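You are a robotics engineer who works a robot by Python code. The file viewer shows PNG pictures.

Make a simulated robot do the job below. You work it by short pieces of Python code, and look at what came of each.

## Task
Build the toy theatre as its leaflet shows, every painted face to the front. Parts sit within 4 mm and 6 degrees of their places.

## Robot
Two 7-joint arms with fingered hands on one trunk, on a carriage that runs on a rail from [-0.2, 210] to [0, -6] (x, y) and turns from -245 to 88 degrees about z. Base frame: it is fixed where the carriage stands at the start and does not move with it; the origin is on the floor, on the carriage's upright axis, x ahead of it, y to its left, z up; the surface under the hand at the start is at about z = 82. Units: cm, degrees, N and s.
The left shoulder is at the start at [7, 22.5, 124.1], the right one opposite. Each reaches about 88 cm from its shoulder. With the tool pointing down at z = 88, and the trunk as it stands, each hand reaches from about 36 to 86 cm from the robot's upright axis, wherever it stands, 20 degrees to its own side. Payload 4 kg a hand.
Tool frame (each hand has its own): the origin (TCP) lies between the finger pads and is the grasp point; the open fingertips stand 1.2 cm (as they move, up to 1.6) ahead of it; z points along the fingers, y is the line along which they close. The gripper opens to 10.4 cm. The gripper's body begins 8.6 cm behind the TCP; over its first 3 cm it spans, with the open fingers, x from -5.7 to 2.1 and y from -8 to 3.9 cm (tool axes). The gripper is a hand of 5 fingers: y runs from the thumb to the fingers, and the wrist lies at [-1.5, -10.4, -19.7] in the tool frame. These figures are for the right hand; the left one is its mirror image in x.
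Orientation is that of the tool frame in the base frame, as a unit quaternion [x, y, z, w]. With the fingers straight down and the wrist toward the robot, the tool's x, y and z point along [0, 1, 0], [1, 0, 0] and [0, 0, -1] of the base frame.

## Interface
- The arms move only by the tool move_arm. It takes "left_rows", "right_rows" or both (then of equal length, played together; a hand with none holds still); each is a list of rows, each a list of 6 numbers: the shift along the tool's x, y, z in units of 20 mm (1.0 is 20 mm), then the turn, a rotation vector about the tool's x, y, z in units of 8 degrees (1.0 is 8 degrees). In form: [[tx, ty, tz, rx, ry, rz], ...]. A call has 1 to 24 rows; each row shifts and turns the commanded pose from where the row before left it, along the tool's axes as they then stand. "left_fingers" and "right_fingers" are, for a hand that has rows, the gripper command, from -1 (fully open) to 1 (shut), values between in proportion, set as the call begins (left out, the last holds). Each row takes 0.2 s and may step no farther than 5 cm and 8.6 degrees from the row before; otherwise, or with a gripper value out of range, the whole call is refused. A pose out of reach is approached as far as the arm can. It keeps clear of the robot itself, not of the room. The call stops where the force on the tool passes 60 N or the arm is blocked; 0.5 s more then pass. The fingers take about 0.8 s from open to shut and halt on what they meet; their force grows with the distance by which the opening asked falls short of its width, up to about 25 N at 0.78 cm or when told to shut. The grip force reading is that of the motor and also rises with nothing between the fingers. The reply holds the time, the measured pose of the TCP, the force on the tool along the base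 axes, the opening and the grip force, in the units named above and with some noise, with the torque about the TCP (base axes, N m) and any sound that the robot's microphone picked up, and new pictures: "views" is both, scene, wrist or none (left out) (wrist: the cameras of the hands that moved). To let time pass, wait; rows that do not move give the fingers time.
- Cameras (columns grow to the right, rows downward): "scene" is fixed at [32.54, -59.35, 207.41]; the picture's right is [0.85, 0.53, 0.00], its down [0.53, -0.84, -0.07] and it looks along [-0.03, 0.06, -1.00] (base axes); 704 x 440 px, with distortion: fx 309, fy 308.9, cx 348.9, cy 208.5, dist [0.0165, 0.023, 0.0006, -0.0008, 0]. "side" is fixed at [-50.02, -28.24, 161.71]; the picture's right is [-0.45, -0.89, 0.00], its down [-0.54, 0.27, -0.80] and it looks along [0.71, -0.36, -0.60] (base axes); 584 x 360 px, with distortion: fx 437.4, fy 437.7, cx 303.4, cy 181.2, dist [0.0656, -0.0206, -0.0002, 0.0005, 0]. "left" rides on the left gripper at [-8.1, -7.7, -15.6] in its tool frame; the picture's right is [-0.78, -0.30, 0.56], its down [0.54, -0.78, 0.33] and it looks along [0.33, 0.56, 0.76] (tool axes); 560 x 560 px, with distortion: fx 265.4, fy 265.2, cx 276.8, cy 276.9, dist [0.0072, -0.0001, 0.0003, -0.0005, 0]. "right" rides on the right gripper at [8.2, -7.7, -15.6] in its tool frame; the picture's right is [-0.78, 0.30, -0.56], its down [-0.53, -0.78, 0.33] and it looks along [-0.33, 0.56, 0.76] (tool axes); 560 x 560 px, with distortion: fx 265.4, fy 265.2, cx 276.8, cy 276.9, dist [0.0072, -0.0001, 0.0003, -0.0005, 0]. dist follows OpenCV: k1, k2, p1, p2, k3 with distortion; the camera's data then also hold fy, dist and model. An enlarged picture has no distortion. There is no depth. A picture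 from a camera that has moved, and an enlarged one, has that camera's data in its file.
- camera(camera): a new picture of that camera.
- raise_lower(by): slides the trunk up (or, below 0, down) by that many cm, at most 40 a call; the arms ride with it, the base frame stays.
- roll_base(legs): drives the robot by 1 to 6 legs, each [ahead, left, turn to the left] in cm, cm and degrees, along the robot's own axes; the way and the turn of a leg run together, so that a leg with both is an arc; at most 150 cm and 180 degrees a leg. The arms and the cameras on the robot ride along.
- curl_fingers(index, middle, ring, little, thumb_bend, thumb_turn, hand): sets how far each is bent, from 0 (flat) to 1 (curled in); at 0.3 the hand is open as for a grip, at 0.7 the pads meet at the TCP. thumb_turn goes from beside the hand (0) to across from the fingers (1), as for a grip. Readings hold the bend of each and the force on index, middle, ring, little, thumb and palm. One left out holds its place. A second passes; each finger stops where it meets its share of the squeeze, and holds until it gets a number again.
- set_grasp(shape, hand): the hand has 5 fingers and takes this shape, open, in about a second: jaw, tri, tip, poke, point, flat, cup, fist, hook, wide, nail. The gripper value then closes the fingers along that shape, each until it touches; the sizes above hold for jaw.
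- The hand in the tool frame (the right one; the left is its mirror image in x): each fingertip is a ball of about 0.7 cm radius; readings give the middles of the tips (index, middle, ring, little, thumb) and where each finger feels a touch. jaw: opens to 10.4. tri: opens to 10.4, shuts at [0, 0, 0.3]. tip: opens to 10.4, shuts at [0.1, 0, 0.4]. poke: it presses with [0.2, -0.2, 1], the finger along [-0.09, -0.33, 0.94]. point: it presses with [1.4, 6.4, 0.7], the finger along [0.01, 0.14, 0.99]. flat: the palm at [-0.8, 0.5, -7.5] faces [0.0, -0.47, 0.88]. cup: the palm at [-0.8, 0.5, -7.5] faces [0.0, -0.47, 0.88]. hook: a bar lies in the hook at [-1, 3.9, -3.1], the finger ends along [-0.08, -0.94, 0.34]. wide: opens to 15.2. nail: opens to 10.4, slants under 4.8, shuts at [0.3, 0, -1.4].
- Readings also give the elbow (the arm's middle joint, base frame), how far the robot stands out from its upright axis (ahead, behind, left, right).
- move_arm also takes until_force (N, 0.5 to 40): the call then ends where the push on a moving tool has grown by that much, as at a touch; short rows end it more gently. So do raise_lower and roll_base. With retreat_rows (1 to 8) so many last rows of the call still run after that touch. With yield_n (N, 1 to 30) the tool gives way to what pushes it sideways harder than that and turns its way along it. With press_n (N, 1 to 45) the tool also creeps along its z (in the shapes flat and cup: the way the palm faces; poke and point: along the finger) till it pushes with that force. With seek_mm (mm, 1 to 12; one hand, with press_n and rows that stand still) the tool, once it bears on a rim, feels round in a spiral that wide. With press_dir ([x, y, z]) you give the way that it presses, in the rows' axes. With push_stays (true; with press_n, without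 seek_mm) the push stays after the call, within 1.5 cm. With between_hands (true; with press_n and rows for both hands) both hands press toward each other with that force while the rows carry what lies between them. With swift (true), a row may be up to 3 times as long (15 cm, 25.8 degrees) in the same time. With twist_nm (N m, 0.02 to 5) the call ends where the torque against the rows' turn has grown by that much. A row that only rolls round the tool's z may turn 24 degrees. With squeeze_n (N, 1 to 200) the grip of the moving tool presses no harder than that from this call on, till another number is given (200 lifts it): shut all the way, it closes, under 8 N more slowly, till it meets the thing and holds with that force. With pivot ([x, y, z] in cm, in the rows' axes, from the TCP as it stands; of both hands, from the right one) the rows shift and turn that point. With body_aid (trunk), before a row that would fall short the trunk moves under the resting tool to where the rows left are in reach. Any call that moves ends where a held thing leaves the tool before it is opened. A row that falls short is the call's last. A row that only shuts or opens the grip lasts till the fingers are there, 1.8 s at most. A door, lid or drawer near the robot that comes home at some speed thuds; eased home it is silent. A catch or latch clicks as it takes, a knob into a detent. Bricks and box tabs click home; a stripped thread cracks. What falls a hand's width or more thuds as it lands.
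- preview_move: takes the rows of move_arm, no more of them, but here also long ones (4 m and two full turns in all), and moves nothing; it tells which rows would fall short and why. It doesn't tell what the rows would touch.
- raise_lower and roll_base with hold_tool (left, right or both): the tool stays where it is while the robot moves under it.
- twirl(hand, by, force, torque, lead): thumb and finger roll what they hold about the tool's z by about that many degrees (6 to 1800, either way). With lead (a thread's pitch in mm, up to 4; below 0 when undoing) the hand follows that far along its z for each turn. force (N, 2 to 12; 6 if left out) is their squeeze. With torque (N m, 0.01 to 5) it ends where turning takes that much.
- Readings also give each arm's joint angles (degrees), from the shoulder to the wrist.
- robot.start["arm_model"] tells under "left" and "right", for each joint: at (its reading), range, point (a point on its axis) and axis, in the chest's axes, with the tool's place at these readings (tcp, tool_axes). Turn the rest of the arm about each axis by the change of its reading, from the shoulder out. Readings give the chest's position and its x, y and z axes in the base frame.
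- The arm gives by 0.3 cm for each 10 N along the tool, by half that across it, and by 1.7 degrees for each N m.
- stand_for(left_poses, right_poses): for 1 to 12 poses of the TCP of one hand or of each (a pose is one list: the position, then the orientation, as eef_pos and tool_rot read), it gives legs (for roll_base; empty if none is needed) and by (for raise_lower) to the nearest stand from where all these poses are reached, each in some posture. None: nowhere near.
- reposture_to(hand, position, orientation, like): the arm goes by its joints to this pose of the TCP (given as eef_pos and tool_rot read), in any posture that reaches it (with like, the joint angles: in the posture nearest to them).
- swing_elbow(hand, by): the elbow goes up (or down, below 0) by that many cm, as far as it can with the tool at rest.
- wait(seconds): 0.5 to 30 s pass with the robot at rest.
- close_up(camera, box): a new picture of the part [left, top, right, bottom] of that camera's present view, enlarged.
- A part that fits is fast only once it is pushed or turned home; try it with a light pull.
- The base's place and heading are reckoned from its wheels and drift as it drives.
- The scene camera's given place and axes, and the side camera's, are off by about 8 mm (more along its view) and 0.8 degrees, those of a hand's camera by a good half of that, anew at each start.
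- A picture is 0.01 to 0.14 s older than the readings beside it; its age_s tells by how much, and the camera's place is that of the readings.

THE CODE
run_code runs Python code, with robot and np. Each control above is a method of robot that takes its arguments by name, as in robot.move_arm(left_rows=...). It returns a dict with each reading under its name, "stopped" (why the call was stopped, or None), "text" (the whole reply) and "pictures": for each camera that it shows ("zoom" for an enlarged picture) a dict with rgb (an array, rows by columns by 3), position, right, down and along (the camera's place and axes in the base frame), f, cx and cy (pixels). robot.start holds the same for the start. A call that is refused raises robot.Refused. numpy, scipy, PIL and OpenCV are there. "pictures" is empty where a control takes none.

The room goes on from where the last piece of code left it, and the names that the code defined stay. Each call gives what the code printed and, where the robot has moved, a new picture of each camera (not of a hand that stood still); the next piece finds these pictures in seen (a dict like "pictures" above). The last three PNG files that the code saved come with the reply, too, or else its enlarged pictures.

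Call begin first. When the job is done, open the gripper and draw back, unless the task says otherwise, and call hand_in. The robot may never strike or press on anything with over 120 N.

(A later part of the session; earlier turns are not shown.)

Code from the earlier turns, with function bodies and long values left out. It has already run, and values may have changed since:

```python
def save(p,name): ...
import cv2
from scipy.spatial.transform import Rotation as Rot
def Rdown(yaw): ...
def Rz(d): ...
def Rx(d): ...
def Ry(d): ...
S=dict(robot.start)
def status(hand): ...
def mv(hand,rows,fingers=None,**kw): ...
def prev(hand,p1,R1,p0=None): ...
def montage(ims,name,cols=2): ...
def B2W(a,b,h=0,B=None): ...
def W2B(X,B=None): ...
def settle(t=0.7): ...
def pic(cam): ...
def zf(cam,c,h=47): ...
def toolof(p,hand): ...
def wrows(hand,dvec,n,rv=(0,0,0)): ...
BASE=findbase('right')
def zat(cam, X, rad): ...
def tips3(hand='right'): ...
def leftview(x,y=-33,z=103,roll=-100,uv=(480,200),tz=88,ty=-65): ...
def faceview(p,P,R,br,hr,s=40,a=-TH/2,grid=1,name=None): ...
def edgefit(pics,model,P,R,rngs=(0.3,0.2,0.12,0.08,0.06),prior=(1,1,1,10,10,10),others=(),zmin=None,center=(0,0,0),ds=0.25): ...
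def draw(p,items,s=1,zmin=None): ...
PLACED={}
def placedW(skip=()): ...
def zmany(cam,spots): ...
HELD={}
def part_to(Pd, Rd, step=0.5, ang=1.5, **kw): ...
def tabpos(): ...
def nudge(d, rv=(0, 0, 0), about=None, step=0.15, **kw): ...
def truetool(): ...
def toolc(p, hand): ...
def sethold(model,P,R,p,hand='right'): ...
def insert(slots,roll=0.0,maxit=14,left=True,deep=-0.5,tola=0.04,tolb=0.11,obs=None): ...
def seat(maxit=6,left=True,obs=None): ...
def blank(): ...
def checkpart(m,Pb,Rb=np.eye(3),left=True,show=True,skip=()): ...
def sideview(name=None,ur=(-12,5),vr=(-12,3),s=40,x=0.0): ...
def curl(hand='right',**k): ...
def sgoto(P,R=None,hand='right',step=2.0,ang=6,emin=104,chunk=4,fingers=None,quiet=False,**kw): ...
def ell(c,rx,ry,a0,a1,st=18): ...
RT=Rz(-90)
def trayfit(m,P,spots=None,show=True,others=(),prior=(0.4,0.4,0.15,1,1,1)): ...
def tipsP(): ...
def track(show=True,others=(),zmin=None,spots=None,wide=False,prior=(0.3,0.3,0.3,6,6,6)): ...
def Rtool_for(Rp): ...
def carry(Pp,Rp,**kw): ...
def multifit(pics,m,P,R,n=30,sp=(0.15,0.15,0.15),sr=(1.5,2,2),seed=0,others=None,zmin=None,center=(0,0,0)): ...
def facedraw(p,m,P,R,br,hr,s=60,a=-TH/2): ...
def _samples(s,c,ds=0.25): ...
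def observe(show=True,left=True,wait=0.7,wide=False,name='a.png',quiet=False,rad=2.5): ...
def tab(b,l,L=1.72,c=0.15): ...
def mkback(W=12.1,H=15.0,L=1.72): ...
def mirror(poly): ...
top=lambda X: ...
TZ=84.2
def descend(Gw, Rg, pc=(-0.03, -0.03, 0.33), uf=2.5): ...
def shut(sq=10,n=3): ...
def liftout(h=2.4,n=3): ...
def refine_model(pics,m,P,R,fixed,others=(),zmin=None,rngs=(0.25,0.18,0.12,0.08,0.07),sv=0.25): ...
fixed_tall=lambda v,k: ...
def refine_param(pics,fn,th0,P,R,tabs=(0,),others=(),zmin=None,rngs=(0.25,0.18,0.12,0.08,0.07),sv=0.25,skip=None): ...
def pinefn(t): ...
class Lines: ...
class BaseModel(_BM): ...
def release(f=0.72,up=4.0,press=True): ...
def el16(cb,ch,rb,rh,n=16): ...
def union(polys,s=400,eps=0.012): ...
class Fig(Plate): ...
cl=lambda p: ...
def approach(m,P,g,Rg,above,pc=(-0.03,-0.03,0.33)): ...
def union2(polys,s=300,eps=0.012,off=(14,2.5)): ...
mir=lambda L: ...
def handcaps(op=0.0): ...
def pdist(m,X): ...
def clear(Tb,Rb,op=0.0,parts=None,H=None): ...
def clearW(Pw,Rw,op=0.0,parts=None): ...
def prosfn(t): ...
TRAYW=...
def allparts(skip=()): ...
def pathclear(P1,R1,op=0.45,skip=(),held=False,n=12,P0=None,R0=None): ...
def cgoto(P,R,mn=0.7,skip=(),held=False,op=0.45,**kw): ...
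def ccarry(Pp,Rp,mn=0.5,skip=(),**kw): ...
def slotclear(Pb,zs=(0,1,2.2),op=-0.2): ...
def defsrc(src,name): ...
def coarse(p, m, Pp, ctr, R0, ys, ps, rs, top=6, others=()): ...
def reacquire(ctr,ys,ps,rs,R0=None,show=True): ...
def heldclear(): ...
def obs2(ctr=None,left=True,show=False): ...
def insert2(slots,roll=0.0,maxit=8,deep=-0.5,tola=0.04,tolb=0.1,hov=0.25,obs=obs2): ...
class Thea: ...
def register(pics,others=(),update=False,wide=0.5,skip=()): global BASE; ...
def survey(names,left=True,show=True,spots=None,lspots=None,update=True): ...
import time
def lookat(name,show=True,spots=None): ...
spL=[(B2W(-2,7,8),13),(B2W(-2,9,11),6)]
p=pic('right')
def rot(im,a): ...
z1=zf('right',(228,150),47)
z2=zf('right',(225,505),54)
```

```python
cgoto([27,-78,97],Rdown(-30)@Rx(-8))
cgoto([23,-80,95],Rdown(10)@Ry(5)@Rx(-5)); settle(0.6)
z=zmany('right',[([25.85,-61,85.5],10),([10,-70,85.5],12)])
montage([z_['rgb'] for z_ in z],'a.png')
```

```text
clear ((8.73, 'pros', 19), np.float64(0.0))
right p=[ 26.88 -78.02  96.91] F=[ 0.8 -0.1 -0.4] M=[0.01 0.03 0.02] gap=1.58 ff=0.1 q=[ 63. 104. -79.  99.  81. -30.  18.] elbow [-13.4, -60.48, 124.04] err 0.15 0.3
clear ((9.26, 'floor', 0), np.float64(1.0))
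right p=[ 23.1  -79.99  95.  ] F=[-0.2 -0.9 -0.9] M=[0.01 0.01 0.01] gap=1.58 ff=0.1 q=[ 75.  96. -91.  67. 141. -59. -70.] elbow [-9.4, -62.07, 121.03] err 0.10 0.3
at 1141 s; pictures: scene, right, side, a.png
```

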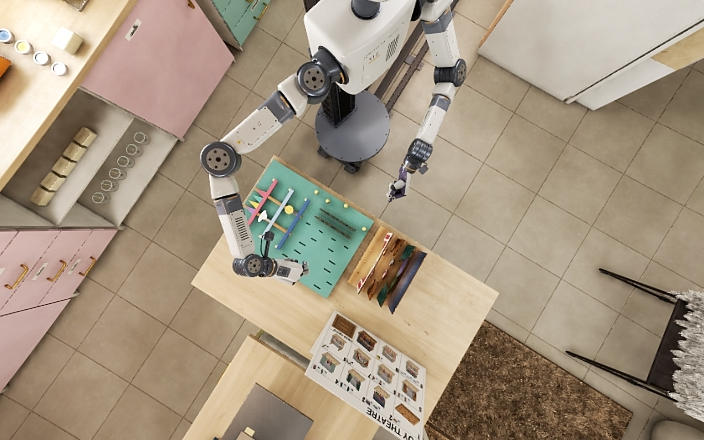

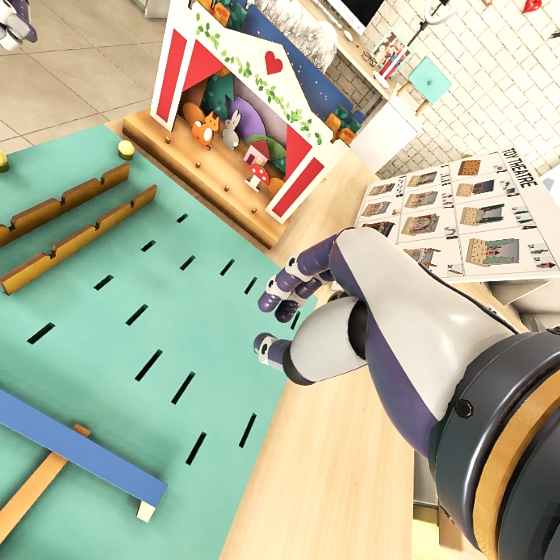

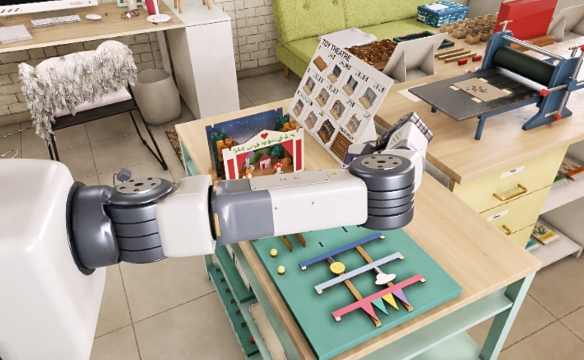

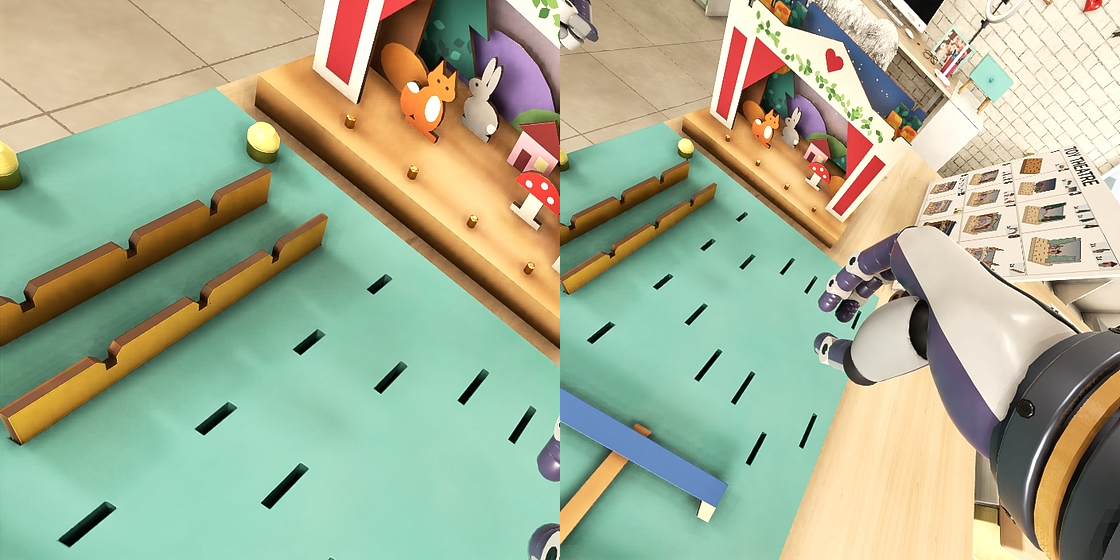

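```python
def railfn(t):
    L,Hr,dt,db,w,cw,ch=t; pts=[(-L,-Hr)]
    for b in (-6.75,-2.25,2.25,6.75): pts+=[(b-w-cw,-Hr),(b-w,-Hr+ch),(b-w,-Hr+db),(b+w,-Hr+db),(b+w,-Hr+ch),(b+w+cw,-Hr)]
    pts+=[(L,-Hr),(L,0)]
    for b in (4.5,0,-4.5): pts+=[(b+w+cw,0),(b+w,-ch),(b+w,-dt),(b-w,-dt),(b-w,-ch),(b-w-cw,0)]
    return pts+[(-L,0)]
thr=[8.3,3.6,1.05,1.0,0.235,0.28,0.45]
MRL=Fig(railfn(thr),tabs=(),k=0.6)
cgoto([27,-75,97],Rdown(-35)@Rx(-8))
Rg=Rdown(-90)@Rx(-4)
cgoto([25.85,-62.6,91],Rg,fingers=0.78); settle(0.7)
def railfit(P,show=True,zmin=TZ+0.2,m=None):
    m=m or MRL; P=np.array(P,float); pr=zmany('right',[(P+[4.5,0,-1],5.5),(P+[-4,0,-1],5.5)]); best=None
    for d in ([0,0,0],[0,.2,0],[0,-.2,0],[.25,0,0],[-.25,0,0],[0,0,.2],[0,0,-.2]):
        o=edgefit(pr,m,P+d,RT,rngs=(0.2,0.15,0.1,0.07),prior=(0.4,0.4,0.3,1,1,1),zmin=zmin)
        if best is None or o[2]['inl']>best[2]['inl']: best=o
    P,R,info=best; print('rail',P,Rot.from_matrix(RT.T@R).as_euler('ZYX',degrees=True),'inl %d/%d'%(info['inl'],info['ntot']))
    if show: montage([draw(p,[(m,P,R,(255,0,0))]) for p in pr],'a.png')
    sethold(m,P,R,pr[0]); HELD['pics']=pr; return P,R
P,R=railfit([25.85,-62.75,86.55])
th,P2,R2,a,b=refine_param(HELD['pics'],railfn,thr,P,R,tabs=(),zmin=TZ+0.25,rngs=(0.15,0.1,0.07)); print(th,P2,a,b)
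```

```text
clear ((9.28, 'floor', 0), np.float64(0.0))
right p=[ 26.88 -74.95  96.85] F=[ 0.3  0.1 -0.8] M=[ 0.01 -0.03 -0.01] gap=1.58 ff=0.0 q=[ 60. 106. -77. 108.  64. -33.  41.] elbow [-14.14, -59.83, 124.48] err 0.20 0.1
clear ((3.46, 't_rail2', 3), np.float64(1.0))
right p=[ 25.93 -62.72  91.07] F=[-0.8  0.5  0.5] M=[-0.03  0.   -0.01] gap=1.20 ff=0.1 q=[ 60.  86. -80. 126.  40. -96. 120.] elbow [-4.05, -63.01, 118.26] err 0.16 0.2
rail [ 25.95 -62.61  86.5 ] [ 0.06 -0.24 -0.12] inl 267/278
[8.3  3.6  1.19 1.   0.24 0.32 0.55] [ 25.95 -62.59  86.54] 158 163
at 1148 s; pictures: scene, right, side, a.png
```

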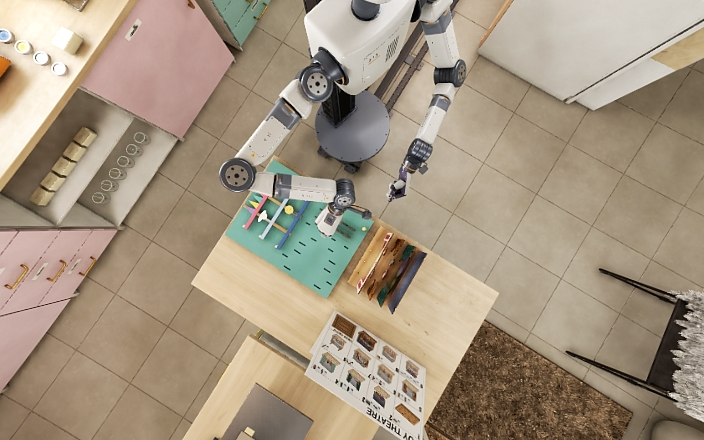

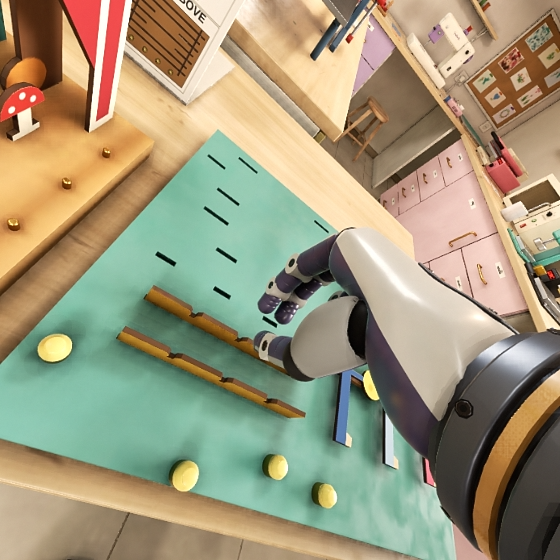

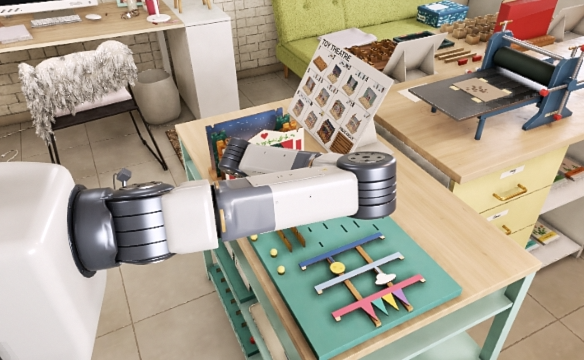

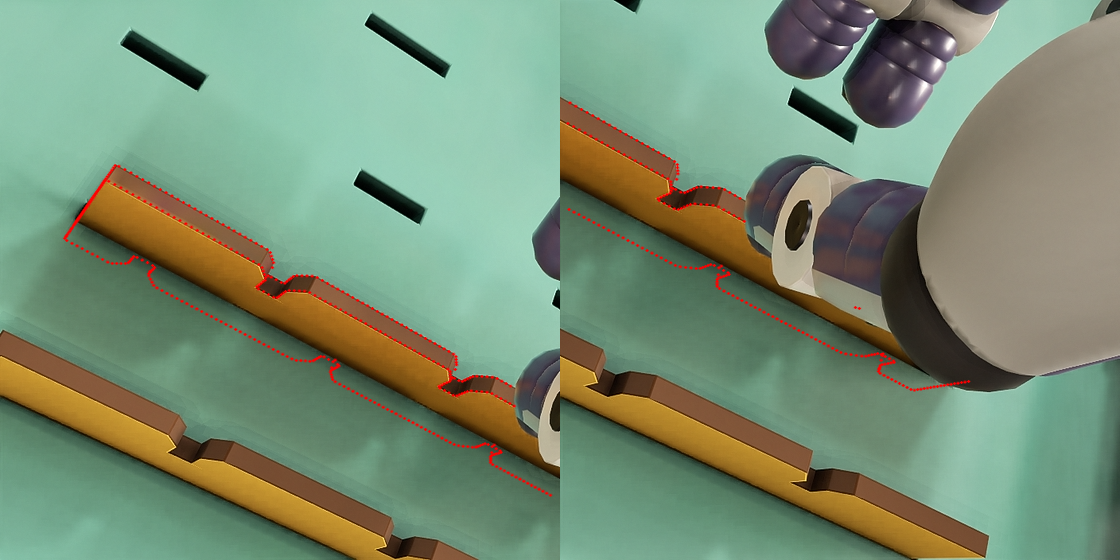

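```python
thr=[8.3,3.6,1.1,1.0,0.24,0.3,0.5]; MRL=Fig(railfn(thr),tabs=(),k=0.6)
descend(P+R@[0,0,1.0],Rg); P,R=railfit(P,show=False); print(np.round(tipsP()[[0,1,4]],2).tolist())
descend(P+R@[0,0,-1.0],Rg); P,R=railfit(P,show=False); print(np.round(tipsP()[[0,1,4]],2).tolist(),status('right'))
t=tipsP(); e=(t[0,0]+t[1,0])/4+t[4,0]/2
if abs(e)>0.08: mv('right',wrows('right',-e*R[:,0],1)); settle(0.5)
shut(10)
liftout(3.0,4)
settle(0.5); Pt,Rt=toolc(pic('right'),'right'); P=Pt+Rt@HELD['t']
z=zmany('right',[(P+[4,0,-2],5.5),(P+[-3,0,-2],6)]); zl=zat('left',P+[0,0,-2],10)
montage([faceview(z[0],P,RT,(-1,9),(-5,1),s=80),faceview(zl,P,RT,(-9,9),(-5,1),s=45)],'a.png',cols=1)
```

```text
rail [ 25.96 -62.74  86.62] [ 0.18 -0.45 -0.11] inl 225/230
[[1.37, 0.83, 0.94], [1.19, -0.73, 0.99], [-1.39, 0.11, 0.96]]
rail [ 25.91 -62.72  86.63] [ 0.14 -0.79 -0.17] inl 268/278
[[1.32, 0.77, -1.06], [1.16, -0.79, -1.01], [-1.43, 0.04, -1.02]] right p=[ 25.89 -62.74  85.87] F=[-0.4  0.1  0.3] M=[-0.03  0.02  0.  ] gap=1.20 ff=0.1 q=[ 55.  82. -83. 122.  35. -91. 124.]
idx [0.79 0.77 0.3 ] mid [-0.84  0.86  0.3 ] th [ 0.   -0.59  0.3 ] f [3.9 4.2 9.3] gap 0.08 right p=[ 26.06 -62.76  85.89] F=[ 0.7  1.7 -0.4] M=[-0.01  0.02 -0.01] gap=0.08 ff=9.4 q=[ 55.  82. -82. 122.  35. -91. 124.]
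idx [0.87 0.62 0.41] mid [-0.83  0.66  0.34] th [-0.03 -0.45  0.23] f [4.1 3.5 8.8] gap 0.00 right p=[ 26.04 -62.84  89.01] F=[ 0.2  0.3 -0.1] M=[ 0.   -0.02  0.  ] gap=0.00 ff=10.5 q=[ 57.  84. -80. 125.  38. -94. 121.]
at 1163 s; pictures: scene, right, side, a.png
```

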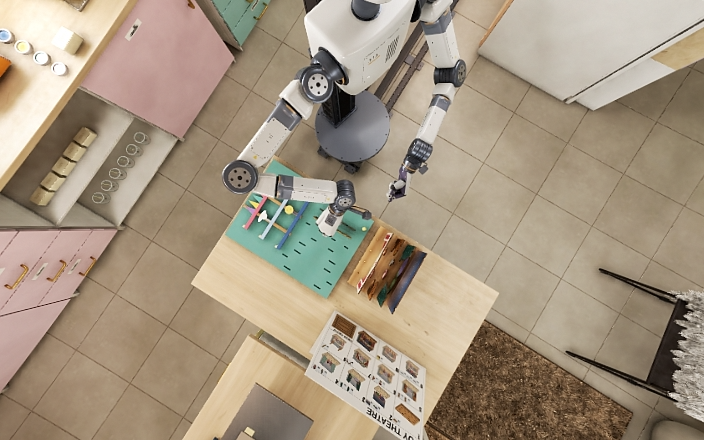

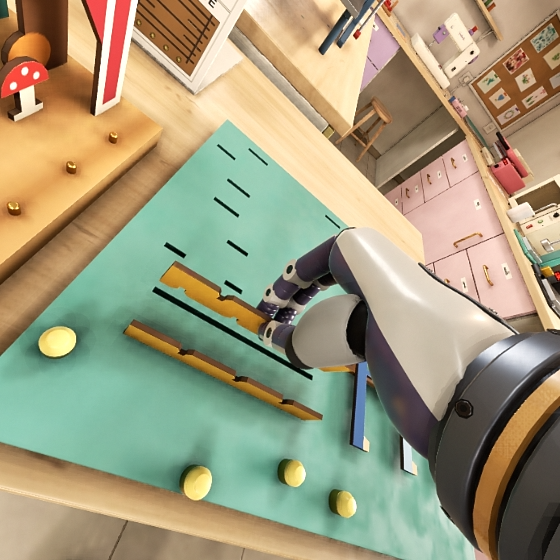

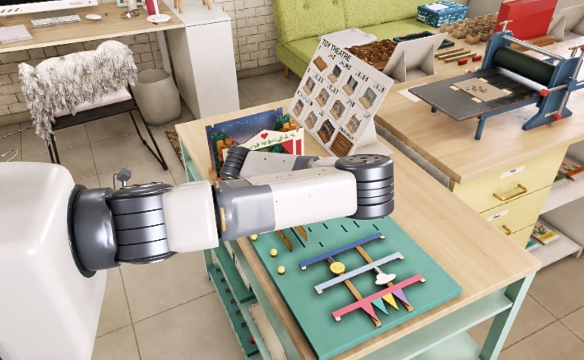

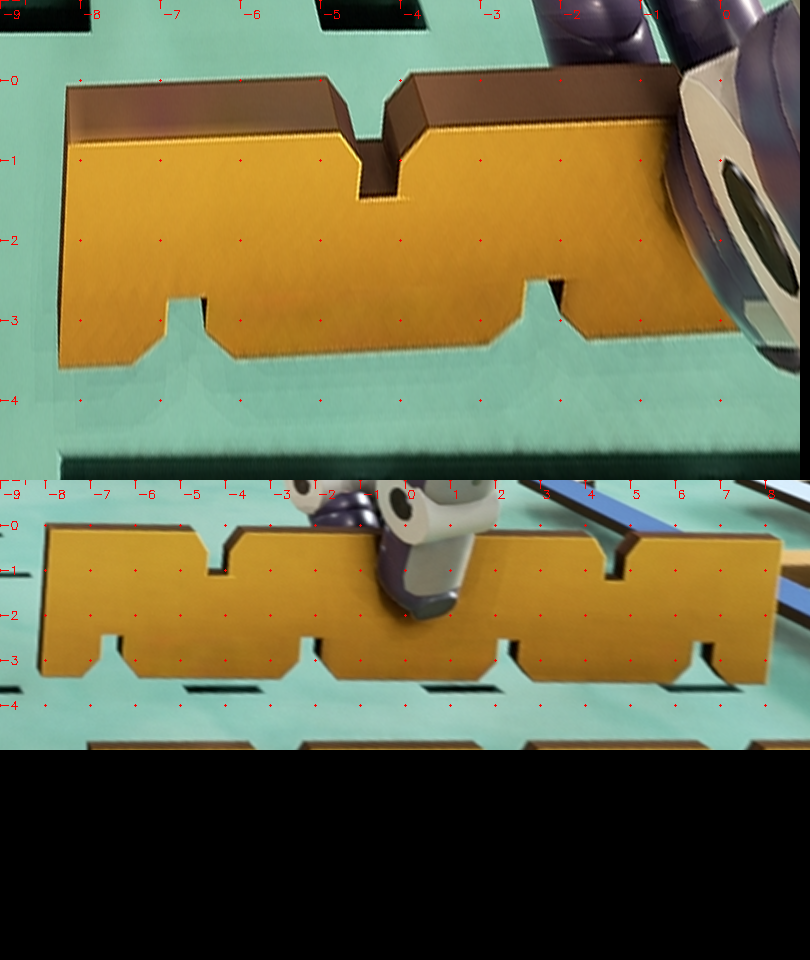

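```python
def railfn(t):
    L,Hr,dt,db,w,cw,ch,w2,cw2,ch2=t; pts=[(-L,-Hr)]
    for b in (-6.75,-2.25,2.25,6.75): pts+=[(b-w2-cw2,-Hr),(b-w2,-Hr+ch2),(b-w2,-Hr+db),(b+w2,-Hr+db),(b+w2,-Hr+ch2),(b+w2+cw2,-Hr)]
    pts+=[(L,-Hr),(L,0)]
    for b in (4.5,0,-4.5): pts+=[(b+w+cw,0),(b+w,-ch),(b+w,-dt),(b-w,-dt),(b-w,-ch),(b-w-cw,0)]
    return pts+[(-L,0)]
thr=[8.3,3.4,1.0,1.0,0.24,0.3,0.45,0.25,0.42,0.45]; MRL=Fig(railfn(thr),tabs=(),k=0.6)
zl=zmany('left',[(P+[4,0,-2],5.5),(P+[-4,0,-2],5.5)])
o=multifit(zl,MRL,P+[0,0,-0.1],RT,n=20,others=[],center=(0,0,-1.5),sr=(4,1,2)); print(o[0],Rot.from_matrix(RT.T@o[1]).as_euler('ZYX',degrees=True),o[2]['inl'],o[2]['ntot'])
th,P2,R2,a,b=refine_param(zl,railfn,thr,o[0],o[1],tabs=(),rngs=(0.15,0.1,0.07)); print(th,P2,Rot.from_matrix(RT.T@R2).as_euler('ZYX',degrees=True),a,b)
HELD['model']=MRL
rsp=lambda P:[(P+[4.5,0,-1.7],5),(P+[-4,0,-2.5],6)]
P,R=track(spots=rsp(P),wide=True); print(np.round(tipsP()[[0,1,4]],2).tolist())
pr=zmany('right',rsp(P)); th,P2,R2,a,b=refine_param(pr,railfn,thr,P,R,tabs=(),rngs=(0.15,0.1,0.07)); print(th,P2,Rot.from_matrix(RT.T@R2).as_euler('ZYX',degrees=True),a,b)
```

```text
[ 25.76 -62.68  89.56] [ 2.19 -5.84  1.61] 576 593
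[8.29 3.41 1.   0.99 0.25 0.3  0.45 0.25 0.41 0.46] [ 25.76 -62.69  89.56] [ 2.06 -5.99  1.57] 335 347
part [ 25.93 -62.6   89.62] ypr(tray) [ 2.26 -5.63  1.72] inl 336/339
[[0.67, 0.92, -1.07], [0.66, -0.78, -0.94], [-0.42, 0.06, -0.83]]
[8.26 3.64 1.06 1.07 0.23 0.3  0.52 0.25 0.4  0.49] [ 25.97 -62.42  89.91] [ 1.99 -7.66  1.18] 206 207
at 1163 s; pictures: a.png
```

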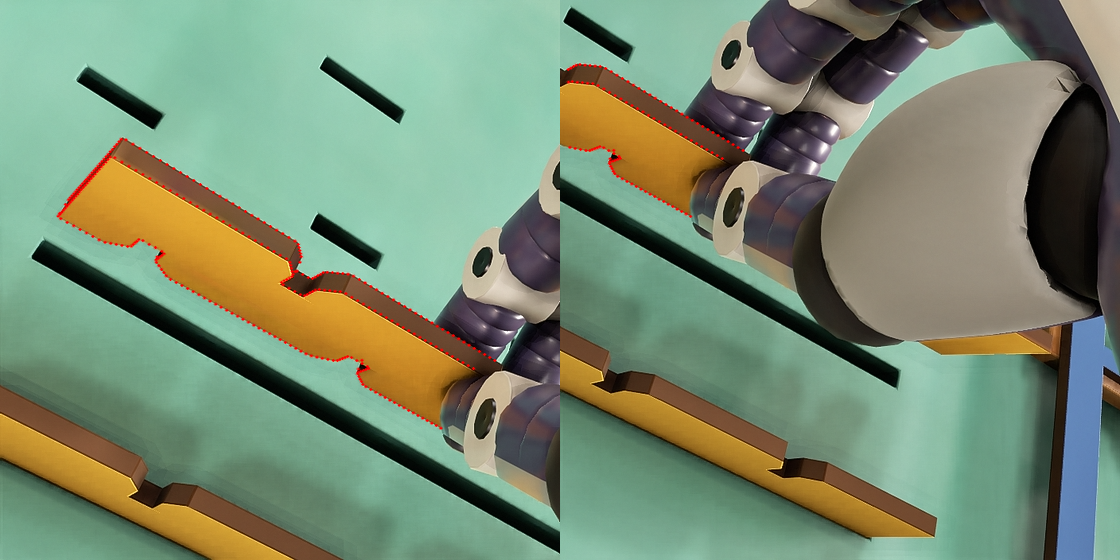

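```python
thr=[8.3,3.4,1.0,1.0,0.25,0.3,0.45,0.25,0.41,0.45]; MRL=Fig(railfn(thr),tabs=(),k=0.6); HELD['model']=MRL
TRAYW.pop('rail2',None)
RR=Rz(-90)
def Rrail(yaw=0,tilt=0,slope=0): return Rz(BASE[3])@RR@Rot.from_euler('ZYX',[yaw,tilt,slope],degrees=True).as_matrix()
for h in (20.5,16.4):
    Rt=Rrail()@HELD['R'].T; print(prev('right',B2W(0,-10,h)-Rt@HELD['t'],Rt).split('\n')[0])
print(leftview(50,-36,107,uv=(400,200),tz=98,ty=-72))
ccarry([28,-68,98],RT,mn=0.3)
ccarry([32,-75,105],RT)
ccarry(B2W(0,-10,20.2),Rrail()); settle(0.6)
```

```text
every row is in reach
every row is in reach
left p=[ 43.76 -49.26  94.47] F=[-0.3 -0.4 -0.3] M=[0.01 0.   0.01] gap=9.61 ff=0.1 q=[ 53.  -3. -70.  67.  73. -29.  86.] err 0.14 cm 0.2 deg
True
clear ((1.22, 'floor', 0), np.float64(0.0))
right p=[ 27.9  -67.93  97.5 ] F=[-0.5 -0.3 -0.7] M=[-0.02 -0.01 -0.02] gap=0.00 ff=10.0 q=[ 66.  86. -69. 114.  53. -98. 102.] elbow [-3.9, -63.27, 119.35] err 0.24 0.3
clear ((5.81, 'pros', 99), np.float64(1.0))
right p=[ 32.34 -75.01 104.49] F=[ 0.6  0.  -0.9] M=[-0.03 -0.02  0.  ] gap=0.00 ff=9.7 q=[  75.   79.  -66.   96.   52. -101.   85.] elbow [0.29, -63.41, 118.96] err 0.28 0.4
clear ((1.69, 'treeR', 99), np.float64(0.91))
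right p=[ 52.81 -74.95 104.09] F=[ 0.3  0.3 -0.1] M=[ 0.02 -0.01 -0.03] gap=0.00 ff=10.0 q=[ 86.  40. -69.  45.  40. -93.  74.] elbow [21.77, -56.51, 119.07] err 0.15 0.3
at 1173 s; pictures: scene, right, left, side
```

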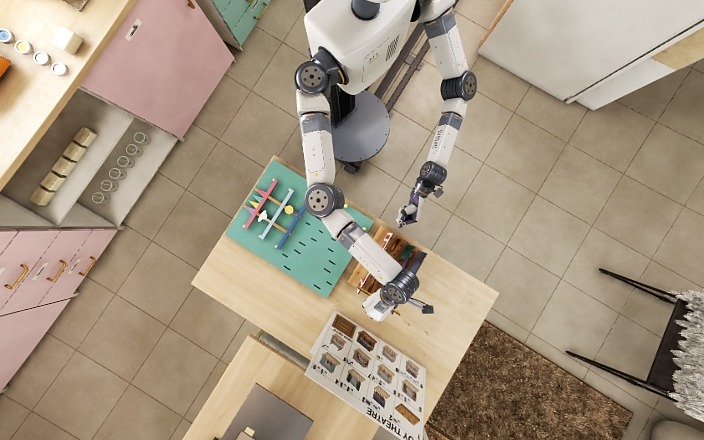

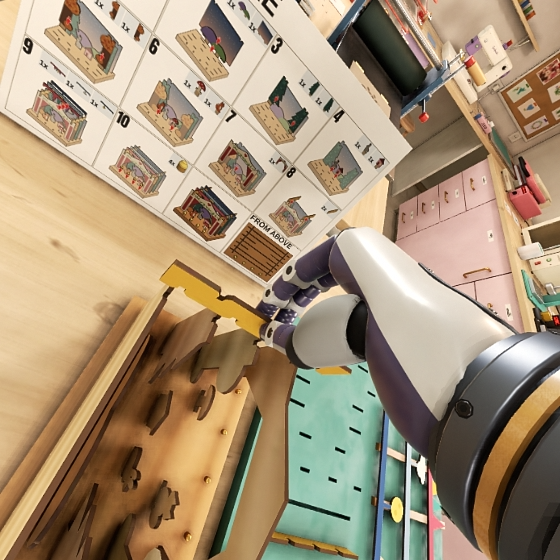

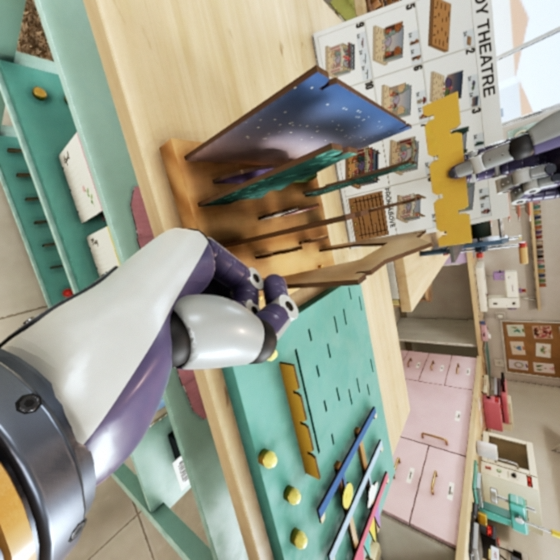

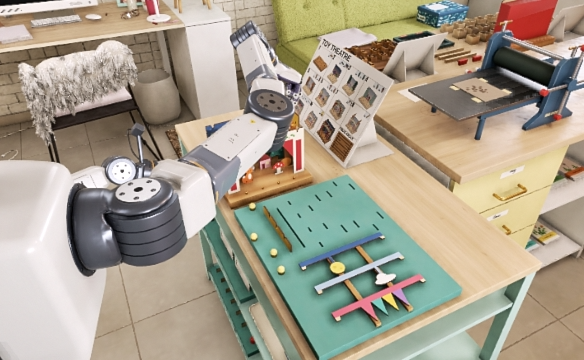

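```python
print(leftview(51,-32,107,uv=(410,200),tz=98,ty=-72))
def obsheld(spr,spl,nr,nl,plates=(),show=True,wait=0.6,left=True,ctr=None,prior=(0.3,0.3,0.3,4,4,4),verbose=True):
    # spr/spl: zoom spots; the first nr/nl of them are used for the held part
    if wait: settle(wait)
    hand=HELD['hand']; other='left' if hand=='right' else 'right'
    m=HELD['model']; Pt,Rt=toolof(pic(hand),hand); P=Pt+Rt@HELD['t']; R=Rt@HELD['R']
    pr=zmany(hand,spr(P,R)); pr,ib=register(pr,[(m,P,R)],update=True); il=None
    Pt,Rt=toolc(pr[0],hand); P=Pt+Rt@HELD['t']; R=Rt@HELD['R']; fitp=pr[:nr]; pics=list(pr); pl=[]
    if left: pl=zmany(other,spl(P,R)); pl,il=register(pl,[(m,P,R)]); fitp=fitp+pl[:nl]; pics+=pl
    ctr=R.T@(Pt-P) if ctr is None else ctr; oth=placedW()
    best=edgefit(fitp,m,P,R,rngs=(0.25,0.15,0.1,0.07),prior=prior,others=oth,center=ctr)
    if best[2]['inl']<0.72*best[2]['ntot']:
        o=multifit(fitp,m,P,R,n=14,others=oth,center=ctr,sr=(2,3,2.5))
        if o[2]['inl']>best[2]['inl']: best=o
    P,R,info=best; sethold(m,P,R,pr[0],hand); HELD['info']=info; HELD['pics']=pics
    for n in plates:
        mm,P0,R0=PLACED[n]; bb=None
        for pt in (None,0,1.3,-1.3):
            o=edgefit(pics,mm,B2W(*P0),Rz(BASE[3])@(R0 if pt is None else Ry(pt)),rngs=(0.15,0.1,0.07),prior=(0.02,0.02,0.02,0.2,2,0.3),others=placedW((n,))+[(m,P,R)],zmin=BASE[2]+0.1)
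            if bb is None or o[2]['inl']>bb[2]['inl']: bb=o
            if o[2]['inl']>0.7*o[2]['ntot']: break
        if bb[2]['inl']>0.5*bb[2]['ntot']: PLACED[n]=(mm,W2B(bb[0]),Rz(-BASE[3])@bb[1])
        else: print('weak',n,bb[2]['inl'],bb[2]['ntot'])
    if verbose: print('base r %d/%d'%(ib['inl'],ib['ntot']),('l %d/%d'%(il['inl'],il['ntot'])) if il else '','held %d/%d'%(info['inl'],info['ntot']),W2B(P),'F',np.array(S[hand+'_contact_force']))
    if show: montage([draw(p,[(Thea(),BASE[:3],Rz(BASE[3]),(0,120,255)),(m,P,R,(255,0,0))]) for p in pr[:2]+pl[:2]],'a.png')
    return P,R
def railstate(side):
    P,R=W2B(HELD['P']),Rz(-BASE[3])@HELD['Rw']; out=[]
    for n,a in (('pros',-6.75),('tree'+side,-2.25),('pine'+side,2.25),('back',6.75)):
        m,P0,R0=PLACED[n]; bn=(10 if side=='L' else -10) if n in('pros','back') else 0
        N=P0+R0@[0,bn,15]; X=P+R@[0,a,-3.4]; out.append([N[0]-X[0],N[1]-X[1],X[2]-15])
    out=np.array(out); ypr=Rot.from_matrix(RR.T@R).as_euler('ZYX',degrees=True)
    print('  ea',out[:,0],'eb',out[:,1],'h',out[:,2],'yaw/tilt/slope',ypr); return out,ypr
def obsrail(side,show=False,plates=True):
    b=10 if side=='L' else -10
    spr=lambda P,R:[(P+R@[0,4.5,-2.5],5.5),(P+R@[0,-3,-3],7),(B2W(0,b*0.3,9),14)]
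    spl=lambda P,R:[(P+R@[0,4,-3],6),(P+R@[0,-4,-3],6),(B2W(0,4,9),13)]
    obsheld(spr,spl,2,2,('pros','tree'+side,'pine'+side,'back') if plates else (),show=show); return railstate(side)
t0=time.time(); E,ypr=obsrail('R',True); print(time.time()-t0)
```

```text
left p=[ 44.51 -45.22  94.77] F=[ 0.8 -0.1  0. ] M=[ 0.    0.04 -0.01] gap=9.61 ff=0.2 q=[ 52.   4. -70.  75.  72. -30.  89.] err 0.10 cm 0.2 deg
True
base r 1359/1811 l 1687/2224 held 953/983 [-0.38 -9.98 20.08] F [ 1.4  0.  -0.1]
  ea [0.38 0.37 0.36 0.38] eb [-0.34 -0.17 -0.11  0.08] h [1.63 1.67 1.7  1.74] yaw/tilt/slope [-1.53  1.6   0.5 ]
33.43720531463623
at 1175 s; pictures: scene, left, side, a.png
```

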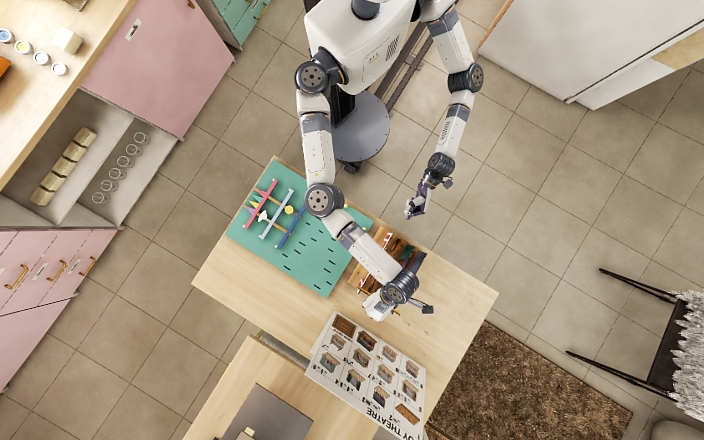

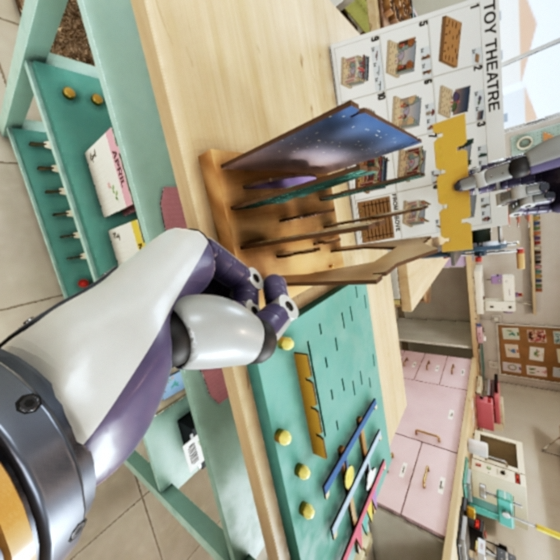

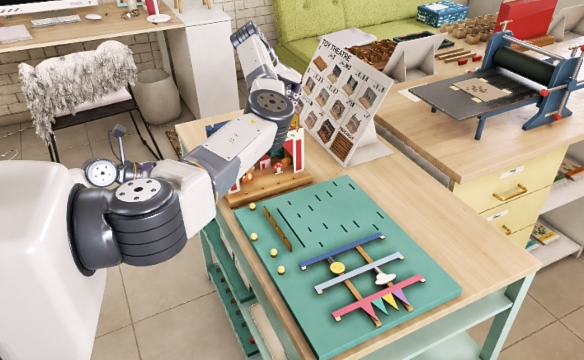

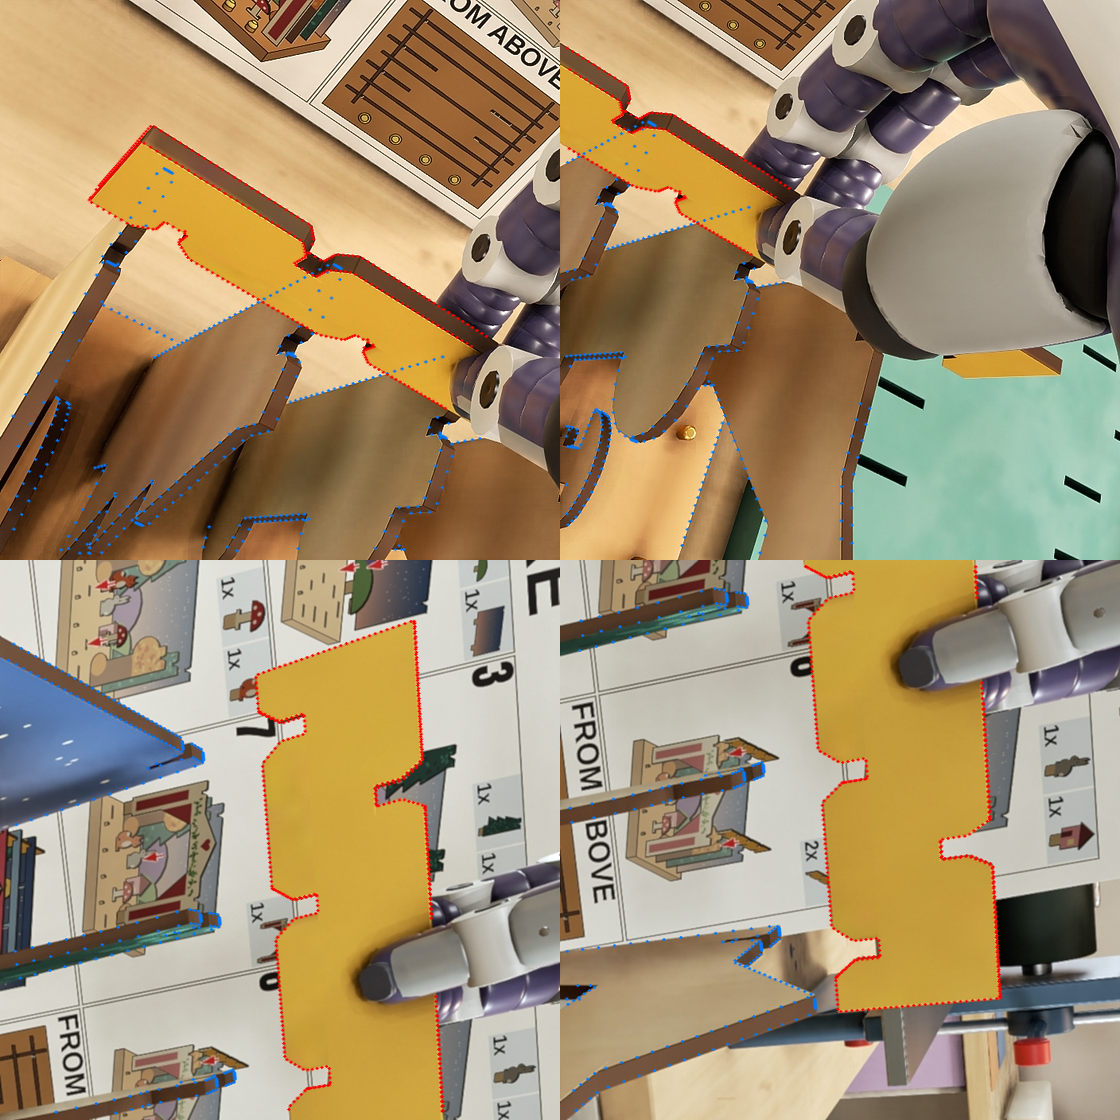

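```python
def railto(side,h,E=None,**kw):
    b=10 if side=='L' else -10
    return part_to(B2W(0,b,h),Rrail(),step=0.2,ang=0.8,**kw)
railto('R',18.9,until_force=2.0)
E,ypr=obsrail('R',plates=False)
railto('R',17.75,until_force=2.0)
E,ypr=obsrail('R',True)
```

```text
base r 1429/1722 l 1847/2298 held 928/993 [ 0.07 -9.98 18.88] F [ 0.7 -0.2  0. ]
  ea [-0.02 -0.03 -0.04 -0.02] eb [ 0.01  0.02 -0.08 -0.05] h [0.54 0.5  0.47 0.43] yaw/tilt/slope [ 0.49 -0.37 -0.44]
base r 1441/1721 l 1712/2192 held 891/943 [ -0.04 -10.08  17.64] F [ 0.2 -0.5  0.2]
  ea [0.08 0.05 0.05 0.08] eb [0.09 0.11 0.01 0.04] h [-0.75 -0.76 -0.77 -0.77] yaw/tilt/slope [ 0.5  -0.23 -0.09]
at 1180 s; pictures: scene, right, side, a.png
```

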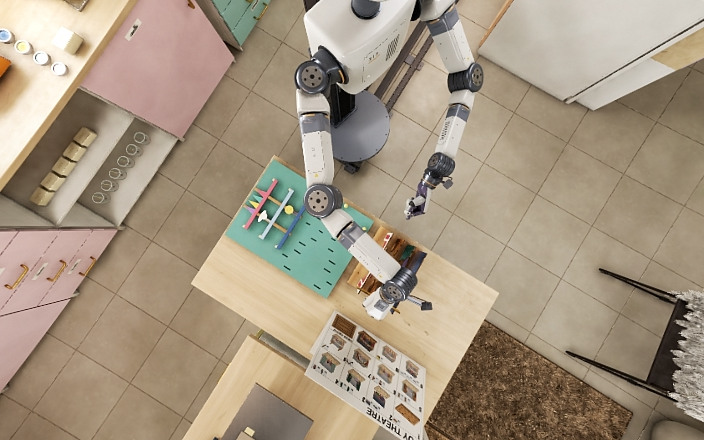

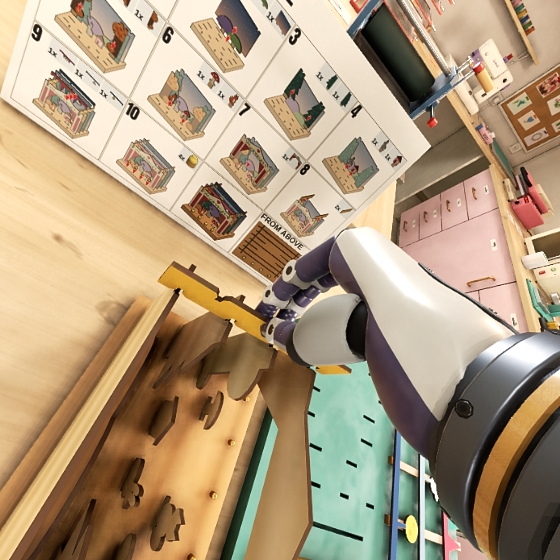

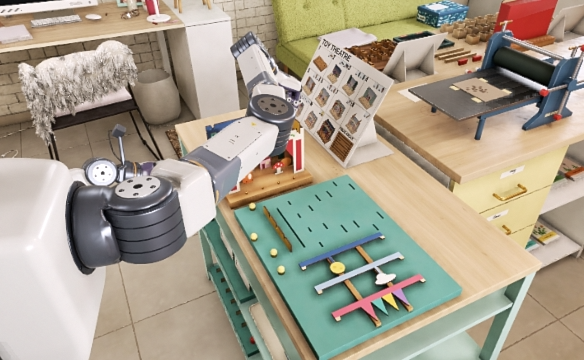

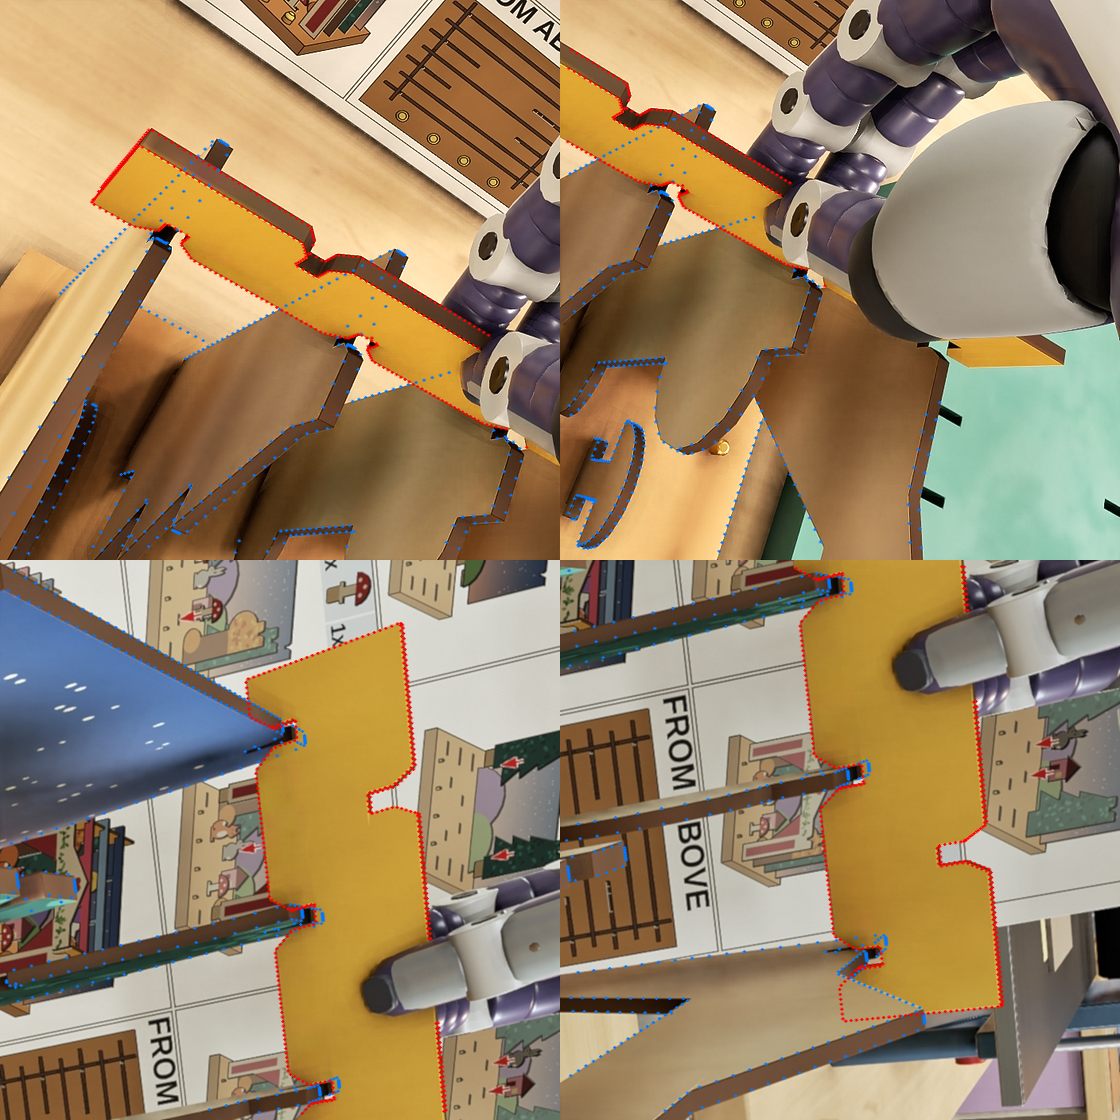

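```python
nudge([E[:,0].mean(),E[:,1].mean(),-0.6],[0,0,-0.3],step=0.1,until_force=2.5)
E,ypr=obsrail('R',plates=False)
nudge([E[:,0].mean()*0.7,E[:,1].mean()*0.7,-(E[:,2].mean()+2.0)-0.02],step=0.1,until_force=3)
E,ypr=obsrail('R',True,plates=False); print(tips3())
```

```text
base r 1324/1648 l 1741/2206 held 811/833 [ 0.01 -9.92 16.96] F [-0.6 -0.2 -0.1]
  ea [0.04 0.01 0.01 0.04] eb [-0.05 -0.02 -0.09 -0.04] h [-1.4  -1.42 -1.45 -1.47] yaw/tilt/slope [ 0.27 -0.93 -0.26]
base r 1334/1638 l 1733/2207 held 789/807 [ 0.04 -9.98 16.43] F [ 0.5 -0.4  0.5]
  ea [-0.01 -0.04 -0.04 -0.01] eb [ 0.02  0.04 -0.04  0.01] h [-1.98 -1.97 -1.97 -1.96] yaw/tilt/slope [ 0.31 -0.91  0.06]
idx [0.92 0.47 0.3 ] mid [-0.86  0.56  0.26] th [-0.15 -0.28  0.18] f [ 3.1  3.4 27.5] gap 0.00
at 1184 s; pictures: scene, right, side, a.png
```

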